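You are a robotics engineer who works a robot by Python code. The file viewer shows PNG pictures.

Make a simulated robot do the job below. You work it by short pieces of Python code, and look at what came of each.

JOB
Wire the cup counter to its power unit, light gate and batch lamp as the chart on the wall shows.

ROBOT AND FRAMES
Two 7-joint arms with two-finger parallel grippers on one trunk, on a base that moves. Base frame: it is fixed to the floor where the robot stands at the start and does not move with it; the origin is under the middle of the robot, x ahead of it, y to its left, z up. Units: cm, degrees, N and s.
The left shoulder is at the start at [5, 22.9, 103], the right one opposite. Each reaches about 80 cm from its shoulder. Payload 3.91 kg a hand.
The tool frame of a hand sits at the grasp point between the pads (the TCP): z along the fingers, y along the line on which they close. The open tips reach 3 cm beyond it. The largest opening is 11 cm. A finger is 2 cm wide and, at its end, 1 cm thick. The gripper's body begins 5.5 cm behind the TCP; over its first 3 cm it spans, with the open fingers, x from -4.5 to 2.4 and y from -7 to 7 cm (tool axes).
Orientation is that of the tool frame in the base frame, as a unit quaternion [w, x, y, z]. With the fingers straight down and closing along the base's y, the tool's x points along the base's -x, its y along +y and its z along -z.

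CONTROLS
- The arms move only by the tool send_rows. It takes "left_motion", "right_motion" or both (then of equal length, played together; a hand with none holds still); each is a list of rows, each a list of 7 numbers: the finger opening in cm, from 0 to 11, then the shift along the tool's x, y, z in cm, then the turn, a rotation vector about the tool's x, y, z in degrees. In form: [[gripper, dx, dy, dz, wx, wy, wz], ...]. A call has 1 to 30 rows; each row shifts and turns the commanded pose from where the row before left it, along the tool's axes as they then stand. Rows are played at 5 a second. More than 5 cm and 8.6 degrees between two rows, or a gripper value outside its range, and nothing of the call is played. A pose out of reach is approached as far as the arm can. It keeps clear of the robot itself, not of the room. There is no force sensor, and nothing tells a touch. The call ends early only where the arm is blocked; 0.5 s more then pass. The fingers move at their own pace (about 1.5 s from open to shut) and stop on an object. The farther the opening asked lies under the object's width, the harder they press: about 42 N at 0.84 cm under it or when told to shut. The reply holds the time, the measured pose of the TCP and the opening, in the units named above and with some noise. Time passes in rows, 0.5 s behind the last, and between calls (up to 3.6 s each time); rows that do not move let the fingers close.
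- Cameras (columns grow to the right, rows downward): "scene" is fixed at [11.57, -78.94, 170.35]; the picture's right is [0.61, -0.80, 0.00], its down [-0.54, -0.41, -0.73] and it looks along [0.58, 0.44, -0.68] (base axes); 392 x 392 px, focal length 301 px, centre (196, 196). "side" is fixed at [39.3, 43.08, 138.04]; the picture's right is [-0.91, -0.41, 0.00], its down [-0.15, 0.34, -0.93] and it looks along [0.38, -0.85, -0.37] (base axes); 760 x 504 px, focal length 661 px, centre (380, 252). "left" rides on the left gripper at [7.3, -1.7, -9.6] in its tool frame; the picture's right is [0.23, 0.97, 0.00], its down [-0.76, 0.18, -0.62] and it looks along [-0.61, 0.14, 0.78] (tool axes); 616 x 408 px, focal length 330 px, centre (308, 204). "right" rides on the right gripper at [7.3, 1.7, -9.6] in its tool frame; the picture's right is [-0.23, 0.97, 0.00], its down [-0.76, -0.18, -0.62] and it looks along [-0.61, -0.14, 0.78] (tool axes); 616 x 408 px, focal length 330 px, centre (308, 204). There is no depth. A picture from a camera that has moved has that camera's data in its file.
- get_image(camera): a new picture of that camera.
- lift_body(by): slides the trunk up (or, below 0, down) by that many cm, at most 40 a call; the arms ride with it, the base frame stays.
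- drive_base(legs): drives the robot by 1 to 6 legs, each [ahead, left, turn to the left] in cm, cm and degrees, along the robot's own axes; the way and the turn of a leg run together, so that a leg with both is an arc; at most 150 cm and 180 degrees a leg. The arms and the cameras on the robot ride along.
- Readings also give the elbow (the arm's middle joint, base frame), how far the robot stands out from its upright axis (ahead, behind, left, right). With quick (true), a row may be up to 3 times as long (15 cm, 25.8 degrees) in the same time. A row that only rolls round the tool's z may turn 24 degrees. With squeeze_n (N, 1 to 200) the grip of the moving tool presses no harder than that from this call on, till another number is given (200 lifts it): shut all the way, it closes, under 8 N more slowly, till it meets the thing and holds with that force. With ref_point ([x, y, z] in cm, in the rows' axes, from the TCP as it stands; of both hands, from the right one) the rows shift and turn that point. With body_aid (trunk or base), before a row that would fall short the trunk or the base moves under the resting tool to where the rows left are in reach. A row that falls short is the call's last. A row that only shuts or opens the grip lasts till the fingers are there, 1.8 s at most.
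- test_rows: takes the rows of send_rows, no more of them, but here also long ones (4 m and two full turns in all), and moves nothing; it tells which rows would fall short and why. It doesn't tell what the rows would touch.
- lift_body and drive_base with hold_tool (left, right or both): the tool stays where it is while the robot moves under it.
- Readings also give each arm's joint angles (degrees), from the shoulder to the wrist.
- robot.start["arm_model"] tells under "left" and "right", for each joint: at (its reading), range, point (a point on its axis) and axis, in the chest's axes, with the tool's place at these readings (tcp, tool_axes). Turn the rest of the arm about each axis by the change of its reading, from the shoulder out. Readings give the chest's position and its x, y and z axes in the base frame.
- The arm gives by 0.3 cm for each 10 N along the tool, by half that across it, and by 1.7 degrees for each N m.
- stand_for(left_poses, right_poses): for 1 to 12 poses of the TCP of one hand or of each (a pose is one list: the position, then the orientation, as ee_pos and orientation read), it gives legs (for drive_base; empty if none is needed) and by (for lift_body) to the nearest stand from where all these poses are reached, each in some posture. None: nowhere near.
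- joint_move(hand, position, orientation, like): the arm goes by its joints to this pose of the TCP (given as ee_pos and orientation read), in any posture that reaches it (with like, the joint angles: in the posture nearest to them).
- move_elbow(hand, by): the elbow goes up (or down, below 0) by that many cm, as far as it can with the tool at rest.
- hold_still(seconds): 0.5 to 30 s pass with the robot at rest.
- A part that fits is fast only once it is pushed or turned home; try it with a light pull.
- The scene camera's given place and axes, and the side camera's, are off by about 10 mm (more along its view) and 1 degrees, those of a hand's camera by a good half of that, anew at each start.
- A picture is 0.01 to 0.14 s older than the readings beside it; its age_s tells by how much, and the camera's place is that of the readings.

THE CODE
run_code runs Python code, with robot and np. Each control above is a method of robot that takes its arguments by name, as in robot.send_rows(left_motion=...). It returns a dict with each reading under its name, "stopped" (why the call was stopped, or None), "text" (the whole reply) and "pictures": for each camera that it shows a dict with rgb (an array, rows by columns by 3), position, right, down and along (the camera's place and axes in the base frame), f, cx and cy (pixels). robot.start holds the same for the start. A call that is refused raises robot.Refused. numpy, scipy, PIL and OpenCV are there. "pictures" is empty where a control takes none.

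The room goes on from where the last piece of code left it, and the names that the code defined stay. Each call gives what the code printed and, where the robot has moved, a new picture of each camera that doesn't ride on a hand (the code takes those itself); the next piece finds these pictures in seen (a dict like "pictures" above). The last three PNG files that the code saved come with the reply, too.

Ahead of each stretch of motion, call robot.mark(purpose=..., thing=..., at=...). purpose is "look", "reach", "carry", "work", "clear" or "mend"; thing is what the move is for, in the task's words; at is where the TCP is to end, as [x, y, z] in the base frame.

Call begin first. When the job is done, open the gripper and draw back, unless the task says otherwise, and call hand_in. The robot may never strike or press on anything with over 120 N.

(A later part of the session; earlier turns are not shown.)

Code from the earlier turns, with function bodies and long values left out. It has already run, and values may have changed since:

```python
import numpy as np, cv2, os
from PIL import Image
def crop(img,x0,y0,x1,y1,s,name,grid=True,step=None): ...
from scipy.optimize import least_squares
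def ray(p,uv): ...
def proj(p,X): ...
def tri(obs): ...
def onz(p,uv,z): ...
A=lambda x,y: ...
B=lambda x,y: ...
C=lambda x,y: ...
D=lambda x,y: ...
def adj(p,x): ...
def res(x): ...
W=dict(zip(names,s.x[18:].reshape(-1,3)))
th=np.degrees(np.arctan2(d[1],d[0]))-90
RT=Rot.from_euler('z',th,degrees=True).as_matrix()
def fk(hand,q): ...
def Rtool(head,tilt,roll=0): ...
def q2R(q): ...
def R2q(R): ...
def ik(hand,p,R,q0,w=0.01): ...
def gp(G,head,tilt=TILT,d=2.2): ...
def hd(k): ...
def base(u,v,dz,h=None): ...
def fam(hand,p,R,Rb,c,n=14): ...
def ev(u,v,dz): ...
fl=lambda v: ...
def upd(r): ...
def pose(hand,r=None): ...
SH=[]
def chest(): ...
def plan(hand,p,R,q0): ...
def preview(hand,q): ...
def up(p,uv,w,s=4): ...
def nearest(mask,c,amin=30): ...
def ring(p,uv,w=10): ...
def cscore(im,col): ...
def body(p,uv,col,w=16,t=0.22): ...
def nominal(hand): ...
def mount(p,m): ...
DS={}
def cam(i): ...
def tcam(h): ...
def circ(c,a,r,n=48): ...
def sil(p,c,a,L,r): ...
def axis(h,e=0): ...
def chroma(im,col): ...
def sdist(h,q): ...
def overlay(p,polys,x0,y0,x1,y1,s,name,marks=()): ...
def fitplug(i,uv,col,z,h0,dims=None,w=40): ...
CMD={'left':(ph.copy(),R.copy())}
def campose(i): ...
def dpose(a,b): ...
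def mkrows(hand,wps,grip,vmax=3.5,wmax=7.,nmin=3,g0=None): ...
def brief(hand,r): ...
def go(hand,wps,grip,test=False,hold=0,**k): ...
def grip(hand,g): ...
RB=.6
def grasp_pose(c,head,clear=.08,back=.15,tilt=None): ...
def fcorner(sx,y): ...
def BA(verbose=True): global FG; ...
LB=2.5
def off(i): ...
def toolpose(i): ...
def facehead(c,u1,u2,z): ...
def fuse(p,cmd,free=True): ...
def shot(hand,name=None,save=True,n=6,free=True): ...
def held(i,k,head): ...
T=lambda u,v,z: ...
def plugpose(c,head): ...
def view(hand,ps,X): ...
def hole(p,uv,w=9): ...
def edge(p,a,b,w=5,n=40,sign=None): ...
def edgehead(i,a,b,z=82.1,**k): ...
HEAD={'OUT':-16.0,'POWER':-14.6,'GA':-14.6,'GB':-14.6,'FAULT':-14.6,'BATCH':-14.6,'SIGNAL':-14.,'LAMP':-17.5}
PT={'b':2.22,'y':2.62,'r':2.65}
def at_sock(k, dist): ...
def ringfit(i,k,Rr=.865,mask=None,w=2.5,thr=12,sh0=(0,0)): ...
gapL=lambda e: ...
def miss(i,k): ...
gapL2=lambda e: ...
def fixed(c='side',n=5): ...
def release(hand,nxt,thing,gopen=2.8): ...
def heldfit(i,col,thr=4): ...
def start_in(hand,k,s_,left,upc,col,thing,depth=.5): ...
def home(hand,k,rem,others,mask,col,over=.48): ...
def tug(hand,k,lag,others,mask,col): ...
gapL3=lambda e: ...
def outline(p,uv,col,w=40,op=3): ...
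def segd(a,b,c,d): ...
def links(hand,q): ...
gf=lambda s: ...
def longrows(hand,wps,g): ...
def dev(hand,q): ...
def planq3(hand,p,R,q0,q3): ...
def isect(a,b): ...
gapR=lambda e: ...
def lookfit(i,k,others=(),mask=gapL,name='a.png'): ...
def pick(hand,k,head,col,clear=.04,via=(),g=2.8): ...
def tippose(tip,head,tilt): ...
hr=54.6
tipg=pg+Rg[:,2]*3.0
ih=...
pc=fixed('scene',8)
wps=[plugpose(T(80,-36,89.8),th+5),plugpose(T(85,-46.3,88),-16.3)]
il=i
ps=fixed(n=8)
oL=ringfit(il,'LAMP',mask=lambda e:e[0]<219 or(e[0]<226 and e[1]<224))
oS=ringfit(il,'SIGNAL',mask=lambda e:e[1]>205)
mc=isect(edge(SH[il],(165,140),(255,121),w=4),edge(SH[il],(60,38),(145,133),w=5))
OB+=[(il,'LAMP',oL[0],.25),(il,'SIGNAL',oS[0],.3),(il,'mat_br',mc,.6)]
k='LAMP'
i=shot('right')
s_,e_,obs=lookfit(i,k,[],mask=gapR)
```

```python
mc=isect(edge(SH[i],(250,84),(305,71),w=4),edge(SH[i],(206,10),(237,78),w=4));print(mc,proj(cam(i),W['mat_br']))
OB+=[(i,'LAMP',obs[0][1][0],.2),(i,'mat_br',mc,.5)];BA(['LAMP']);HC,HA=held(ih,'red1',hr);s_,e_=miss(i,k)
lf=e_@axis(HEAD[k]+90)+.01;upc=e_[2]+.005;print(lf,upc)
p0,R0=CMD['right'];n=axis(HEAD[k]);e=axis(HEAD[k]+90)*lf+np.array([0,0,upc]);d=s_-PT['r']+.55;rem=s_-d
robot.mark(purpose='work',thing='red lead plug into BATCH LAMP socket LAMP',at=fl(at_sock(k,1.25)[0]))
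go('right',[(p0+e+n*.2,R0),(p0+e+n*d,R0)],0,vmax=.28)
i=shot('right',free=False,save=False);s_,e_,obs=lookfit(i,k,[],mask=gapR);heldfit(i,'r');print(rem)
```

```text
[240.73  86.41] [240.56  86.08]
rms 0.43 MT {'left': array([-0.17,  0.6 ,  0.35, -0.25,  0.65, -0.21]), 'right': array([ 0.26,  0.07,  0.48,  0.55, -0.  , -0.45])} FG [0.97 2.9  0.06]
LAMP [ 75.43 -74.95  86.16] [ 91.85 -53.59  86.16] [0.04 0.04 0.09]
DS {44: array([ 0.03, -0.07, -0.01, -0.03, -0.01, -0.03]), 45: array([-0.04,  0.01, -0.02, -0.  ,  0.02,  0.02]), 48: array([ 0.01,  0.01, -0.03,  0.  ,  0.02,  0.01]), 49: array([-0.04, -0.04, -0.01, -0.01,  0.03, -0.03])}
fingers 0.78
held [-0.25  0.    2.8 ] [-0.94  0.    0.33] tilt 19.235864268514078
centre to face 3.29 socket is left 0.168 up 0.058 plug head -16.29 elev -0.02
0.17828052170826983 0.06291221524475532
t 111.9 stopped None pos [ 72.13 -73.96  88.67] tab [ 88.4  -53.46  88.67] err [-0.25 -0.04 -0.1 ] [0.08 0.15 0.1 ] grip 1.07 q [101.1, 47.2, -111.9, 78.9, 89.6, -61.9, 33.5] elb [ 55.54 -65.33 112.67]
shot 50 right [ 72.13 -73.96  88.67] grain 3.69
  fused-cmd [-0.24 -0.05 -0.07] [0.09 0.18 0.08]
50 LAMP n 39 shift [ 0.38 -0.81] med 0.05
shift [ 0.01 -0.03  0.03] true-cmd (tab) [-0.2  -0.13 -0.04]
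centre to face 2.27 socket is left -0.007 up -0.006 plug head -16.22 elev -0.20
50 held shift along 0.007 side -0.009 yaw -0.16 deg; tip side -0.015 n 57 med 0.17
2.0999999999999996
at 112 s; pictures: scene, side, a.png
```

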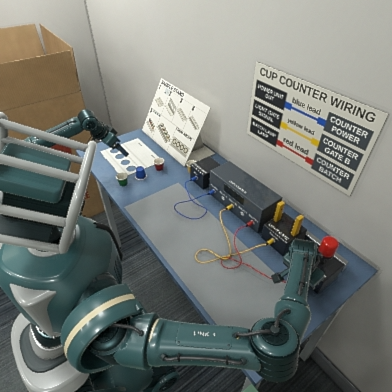

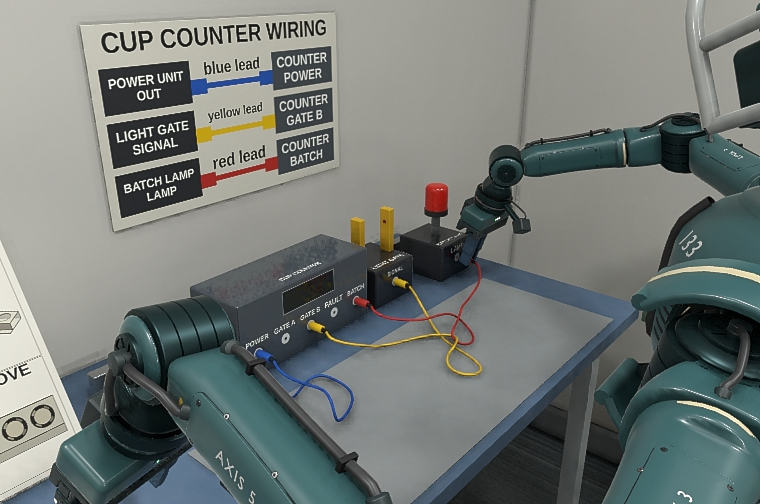

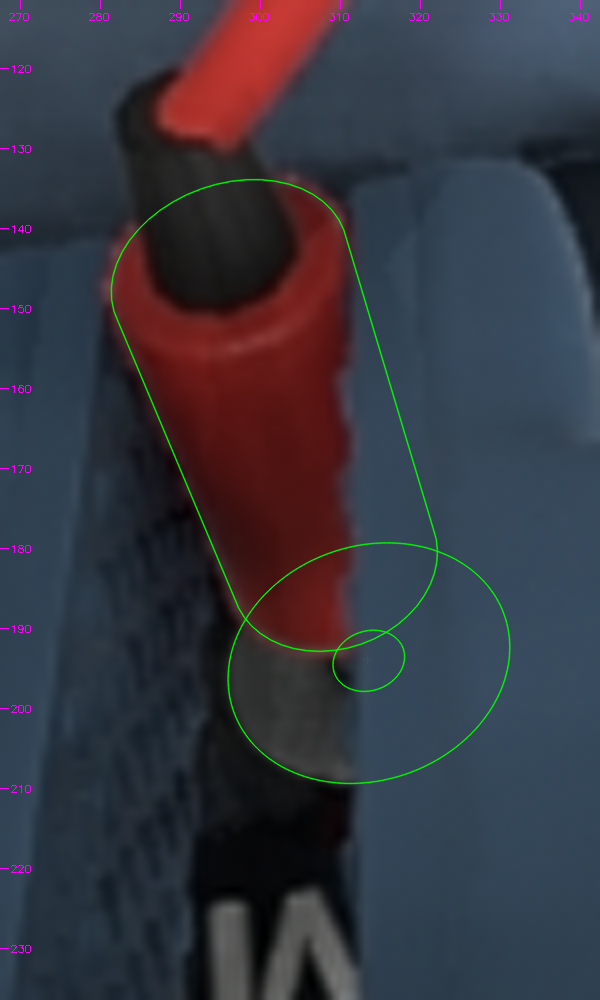

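```python
def home2():
    p0,R0=CMD['right'];n=axis(HEAD['LAMP'])
    go('right',[(p0+n*(rem-1.25+.5),R0)],0,vmax=.3,hold=1)
    i=shot('right',free=False,save=False);return i
def rimlook(i,name):
    obs=[];h='right';o=ringfit(i,'LAMP',mask=lambda e:296<e[0]<310 and e[1]>195,thr=6,w=1.8)
    mc=isect(edge(SH[i],proj(cam(i),T(86.9,-55.3,82.2)),proj(cam(i),T(86.98,-53,82.2)),w=4),edge(SH[i],proj(cam(i),W['mat_br']+T(-2.2,.06,0)),proj(cam(i),W['mat_br']+T(-.4,0,0)),w=4))
    def f(x):
        DS[i]=np.r_[x,0,0,0];return np.r_[(proj(cam(i),W['LAMP'])-o[0])/.4 if o else [],(proj(cam(i),W['mat_br'])-mc)/.5,x/.07]
    s=least_squares(f,np.zeros(3));f(s.x);print('true-cmd',(toolpose(i)[0]-CMD[h][0])@RT,'mat corner',mc);s_,e_=miss(i,'LAMP');crop(SH[i]['rgb'],268,112,343,237,8,name);return s_
i=home2();s1=rimlook(i,'a.png');heldfit(i,'r')
if s1<1.38:
    p0,R0=CMD['right'];go('right',[(p0-n*(s1-.75+.09),R0)],0,vmax=.3,nmin=3)
    i=shot('right',free=False,save=False);s2=rimlook(i,'b.png')
```

```text
t 113.6 stopped None pos [ 73.22 -74.23  88.67] tab [ 89.53 -53.44  88.67] err [-0.45  0.07 -0.1 ] [ 0.17  0.61 -0.01] grip 1.07 q [100.1, 45.1, -111.1, 74.9, 90.9, -62.5, 31.4] elb [ 56.13 -64.43 112.22]
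shot 51 right [ 73.22 -74.23  88.67] grain 4.85
  fused-cmd [-0.4   0.13 -0.01] [0.18 0.6  0.03]
51 LAMP n 22 shift [3.86 1.3 ] med 0.06
true-cmd [-0.53 -0.12 -0.04] mat corner [218.56  46.96]
centre to face 1.27 socket is left -0.008 up 0.016 plug head -16.27 elev -0.63
51 held shift along -0.005 side -0.005 yaw -0.05 deg; tip side -0.007 n 57 med 0.12
t 114.8 stopped None pos [ 73.2  -74.21  88.65] tab [ 89.5  -53.43  88.65] err [ 0.11 -0.08 -0.12] [-0.14  0.06 -0.05] grip 1.07 q [100.2, 45.7, -111.1, 76.0, 90.0, -62.0, 32.3] elb [ 56.05 -64.82 112.43]
shot 52 right [ 73.2  -74.21  88.65] grain 1.95
  fused-cmd [ 0.12 -0.19 -0.09] [-0.12  0.06 -0.02]
52 LAMP n 21 shift [0.2  1.15] med 0.04
true-cmd [ 0.11 -0.1  -0.14] mat corner [215.37  47.41]
centre to face 1.21 socket is left -0.032 up 0.090 plug head -16.32 elev -0.03
at 115 s; pictures: scene, side, a.png, b.png
```

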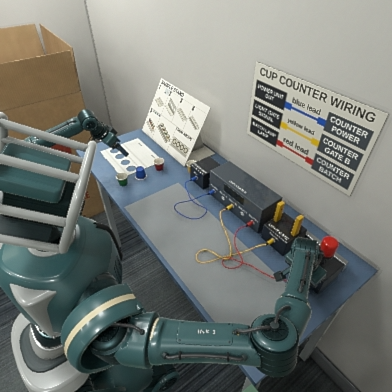

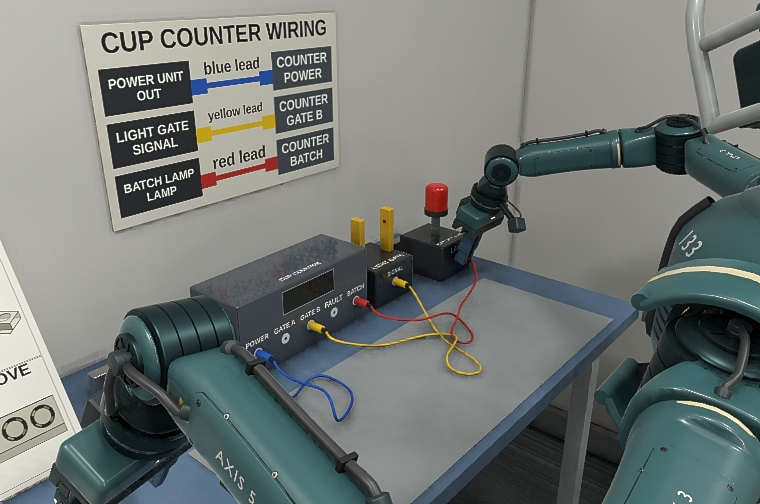

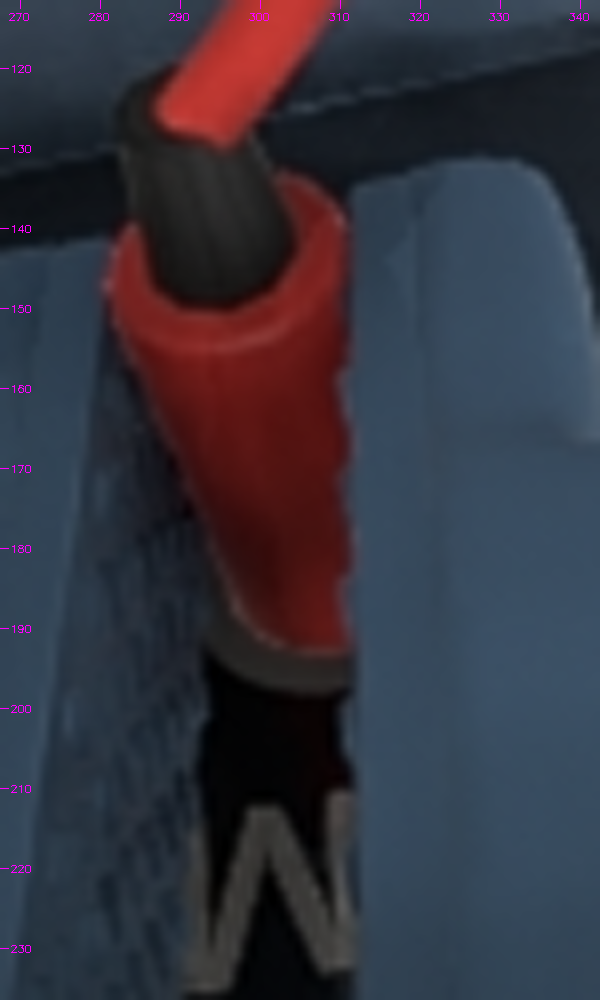

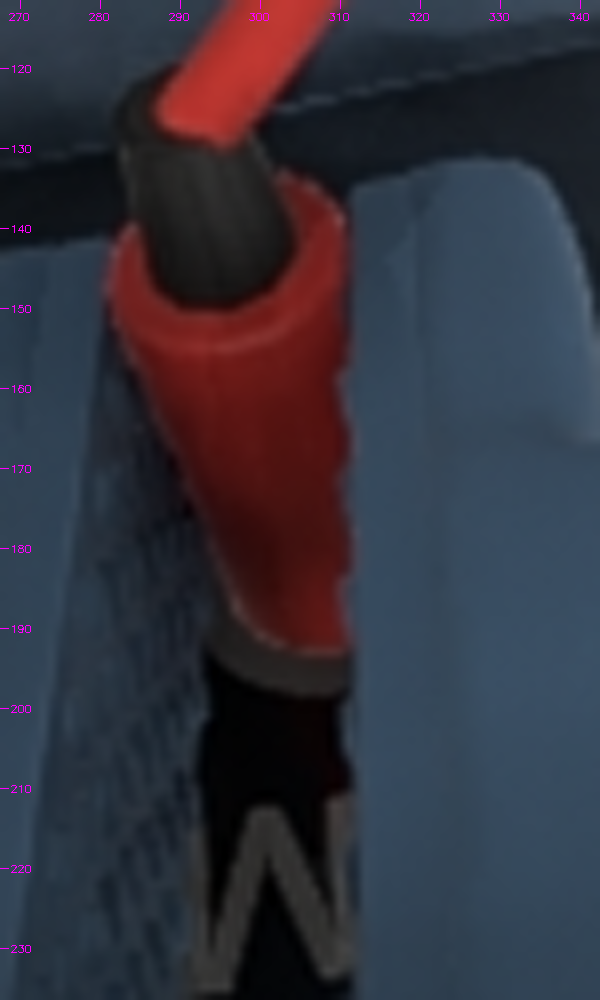

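```python
p0,R0=CMD['right'];end=(T(78,-45,100),Rtool(th,17))
robot.mark(purpose='clear',thing='red lead plug in BATCH LAMP socket LAMP',at=fl(end[0]))
grip('right',2.8)
go('right',[(p0-R0[:,2]*4.5,R0),end],lambda s:2.8 if s<.35 else 11.,vmax=2.6,hold=2)
i=shot('right');c=cam(i)
polys=[]
for k in('LAMP','SIGNAL','BATCH','GB'):
    H=sil(c,W[k]-axis(HEAD[k])*1.27,axis(HEAD[k]),LB,RB);polys.append(H.points[H.vertices]);print(k,proj(c,W[k]))
overlay(SH[i],polys,150,80,616,240,3,'a.png')
ps=fixed(n=10);polys=[]
for k in('LAMP','SIGNAL','BATCH','GB','POWER'):
    H=sil(ps,W[k]-axis(HEAD[k])*1.27,axis(HEAD[k]),LB,RB);polys.append(H.points[H.vertices])
crop(ps['rgb'],235,225,505,430,5,'b.png')
pc=fixed('scene',10);crop(pc['rgb'],100,140,350,310,5,'c.png');
```

```text
t 115.4 stopped None pos [ 73.29 -74.12  88.74] tab [ 89.57 -53.32  88.74] err [ 0.2   0.01 -0.03] [-0.14  0.06 -0.05] grip 2.78 q [100.2, 45.5, -111.1, 75.9, 90.0, -62.0, 32.3] elb [ 56.33 -64.48 112.21]
t 118.1 stopped None pos [ 64.24 -63.2   99.88] tab [ 78.06 -45.03  99.88] err [ 0.05 -0.04 -0.12] [-0.27  0.1   0.11] grip 11.0 q [118.2, 51.5, -108.5, 106.0, 94.1, -78.7, 51.8] elb [ 51.98 -67.   117.92]
shot 53 right [ 64.24 -63.2   99.88] grain 1.53
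  fused-cmd [ 0.03 -0.06 -0.07] [-0.24  0.13  0.04]
LAMP [241.7  181.05]
SIGNAL [418.61 167.43]
BATCH [535.45 149.87]
GB [671.91 125.73]
at 118 s; pictures: scene, side, a.png, b.png, c.png
```

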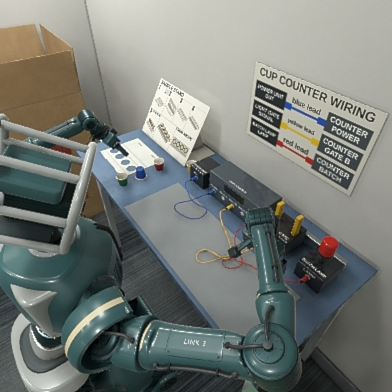

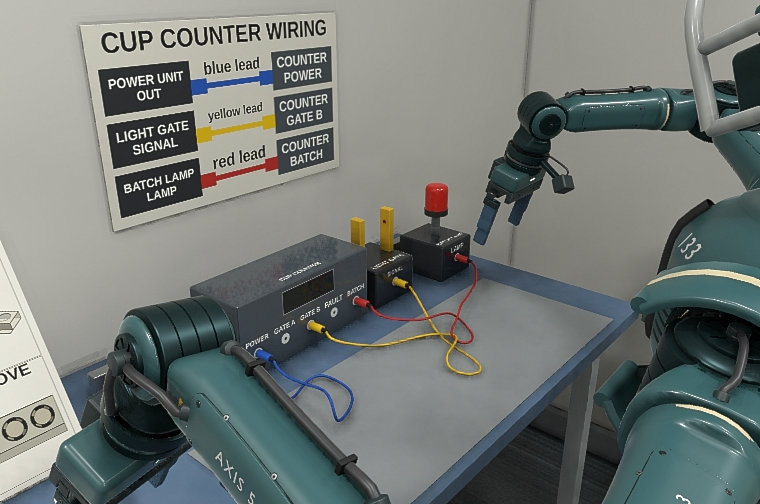

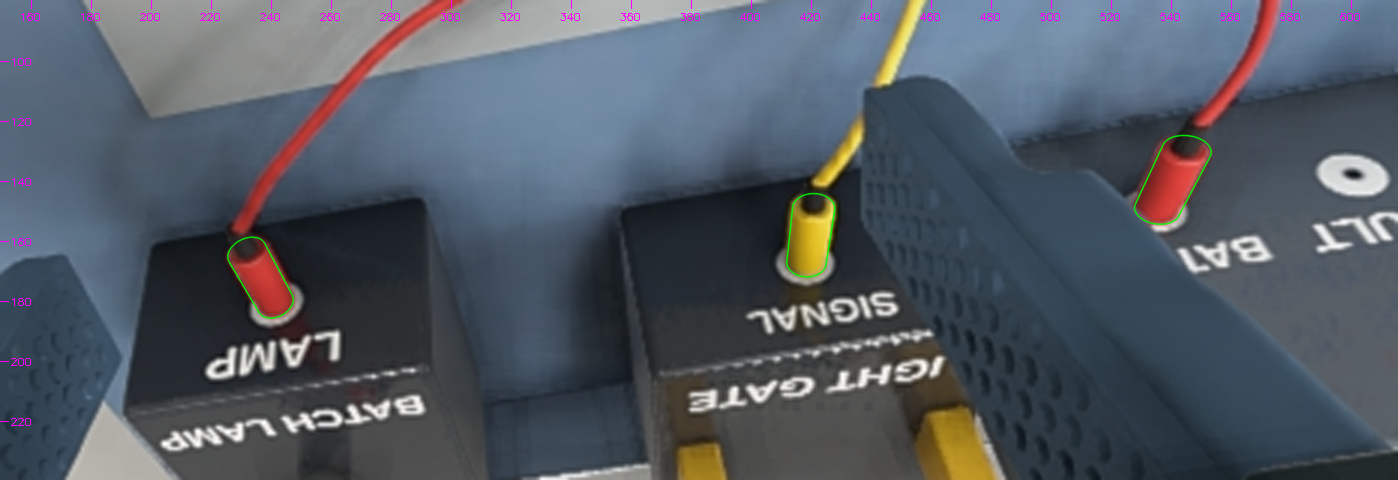

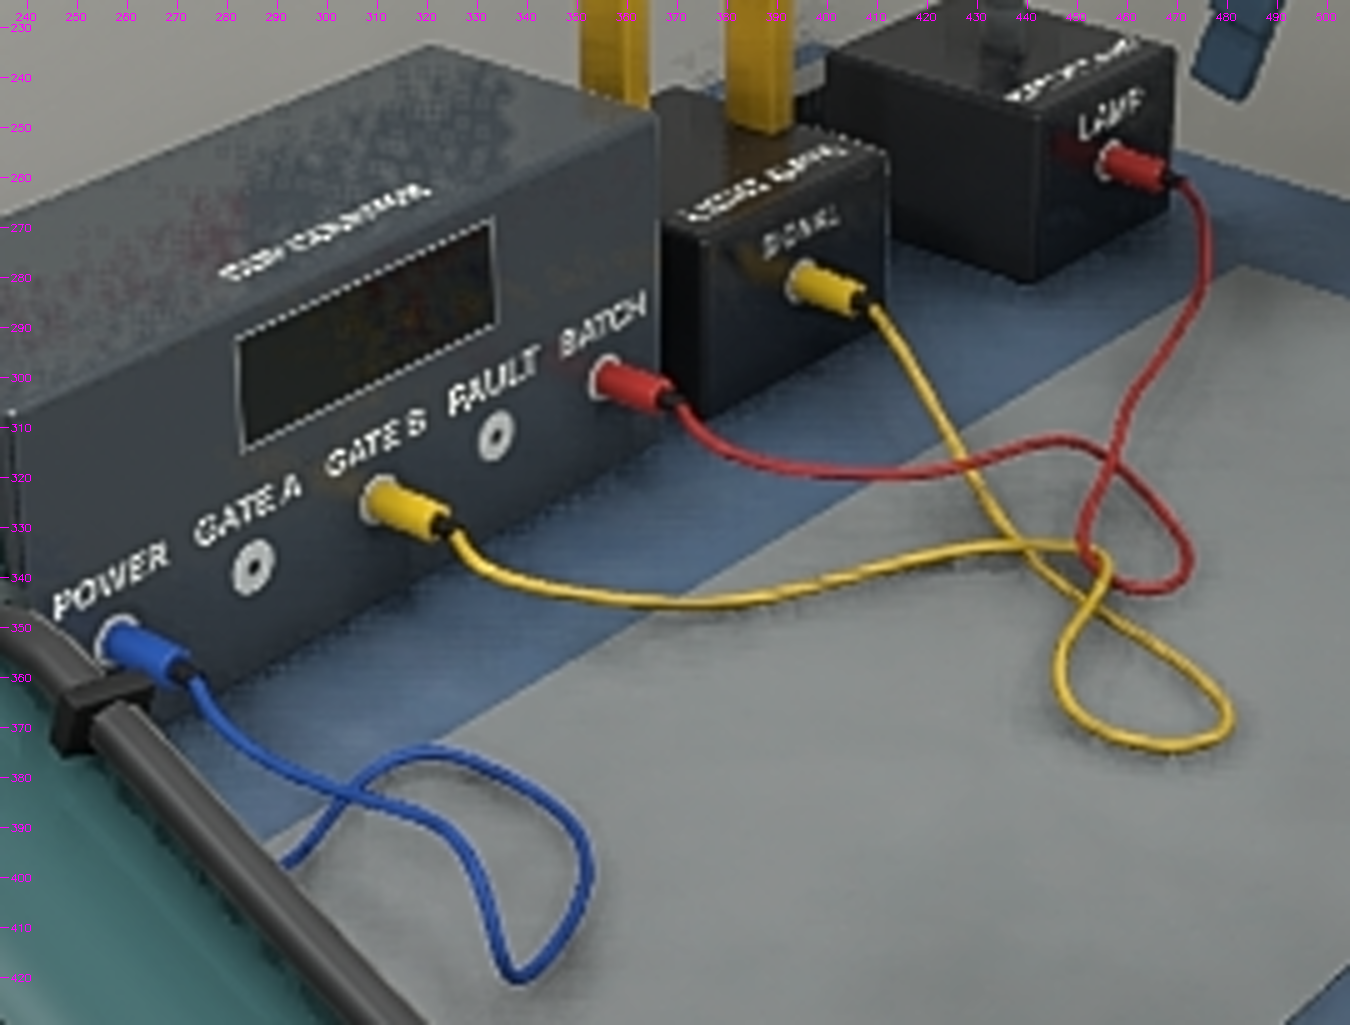

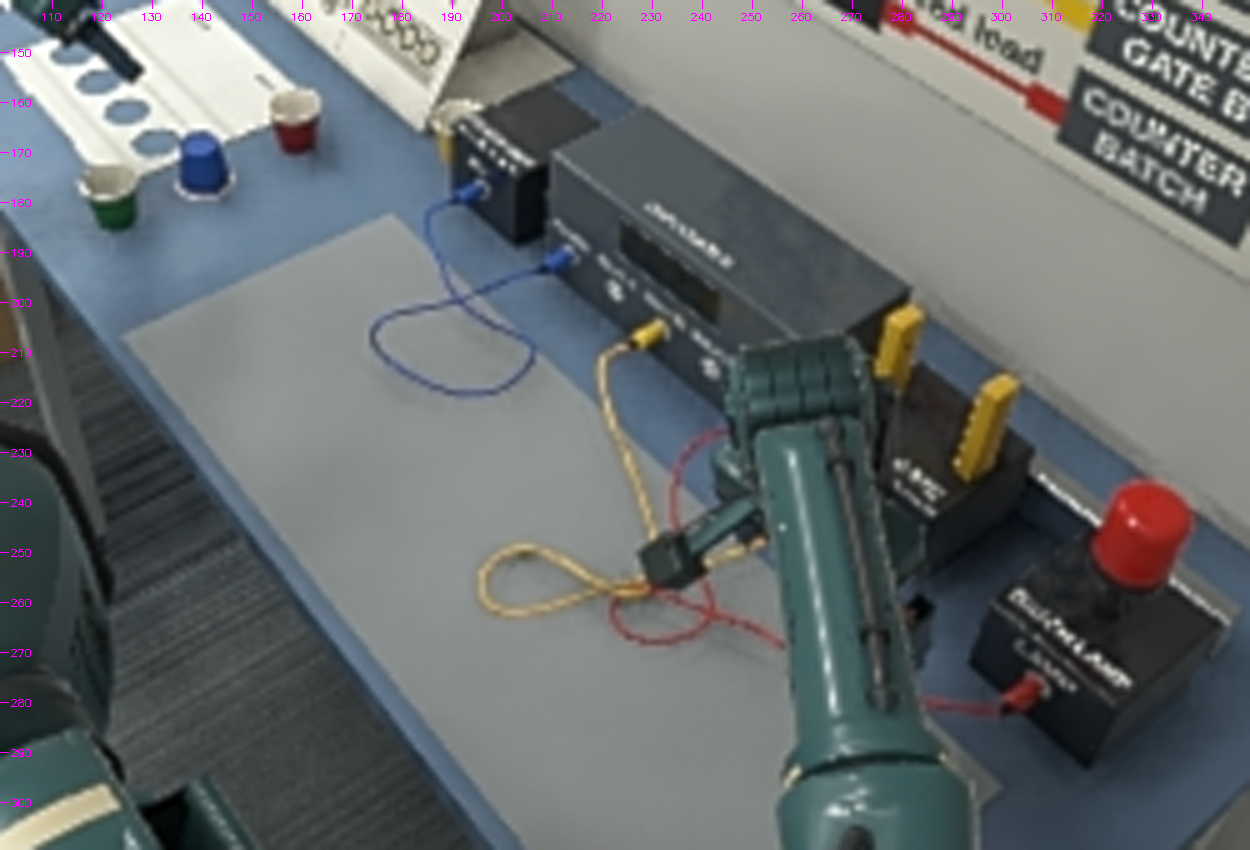

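```python
ps=fixed(n=12);pc=fixed('scene',12);tiles=[]
for p_,ks,w,s in((ps,['POWER','GB','BATCH','SIGNAL','LAMP'],14,10),(pc,['OUT'],10,14)):
    for k in ks:
        c0=W[k]-axis(HEAD[k])*1.27;H=sil(p_,c0,axis(HEAD[k]),LB,RB);u=proj(p_,c0).astype(int)
        tiles.append(overlay(p_,[H.points[H.vertices]],u[0]-w,u[1]-w,u[0]+w,u[1]+w,s,'a.png'))
Image.fromarray(np.vstack([np.hstack(tiles[:3]),np.hstack(tiles[3:])])).save('a.png')
crop(ps['rgb'],75,5,345,235,3,'b.png',grid=False);
```

```text
at 118 s; pictures: a.png, b.png
```

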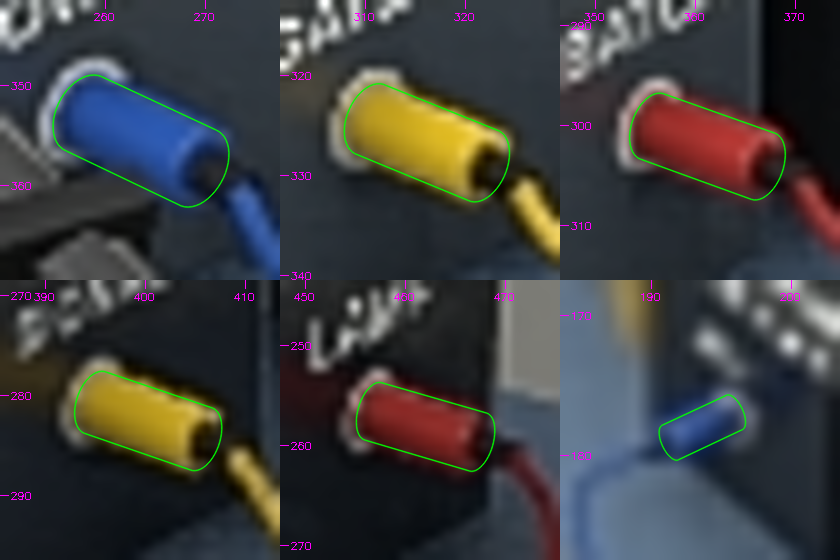

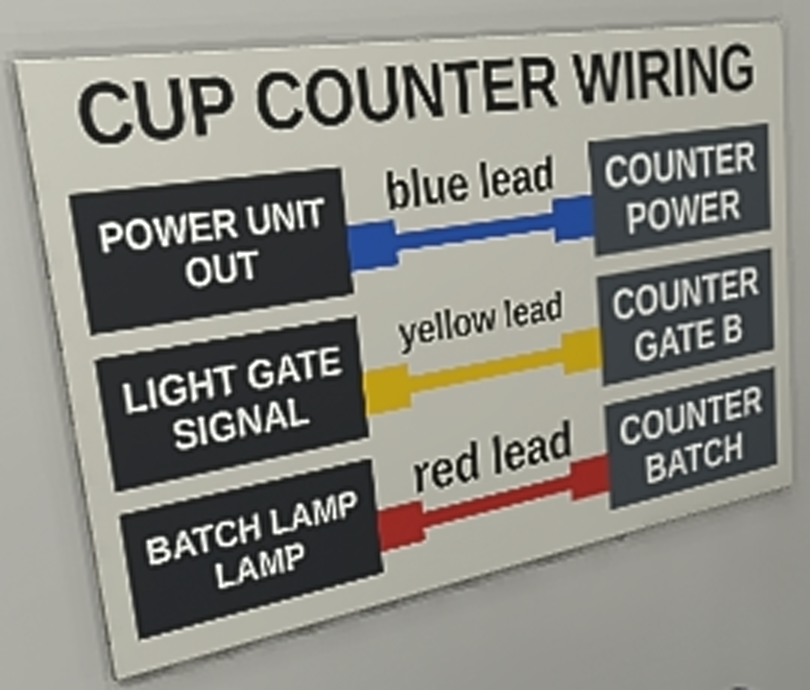

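Request:
hand_in()

```text
Handed in.
```

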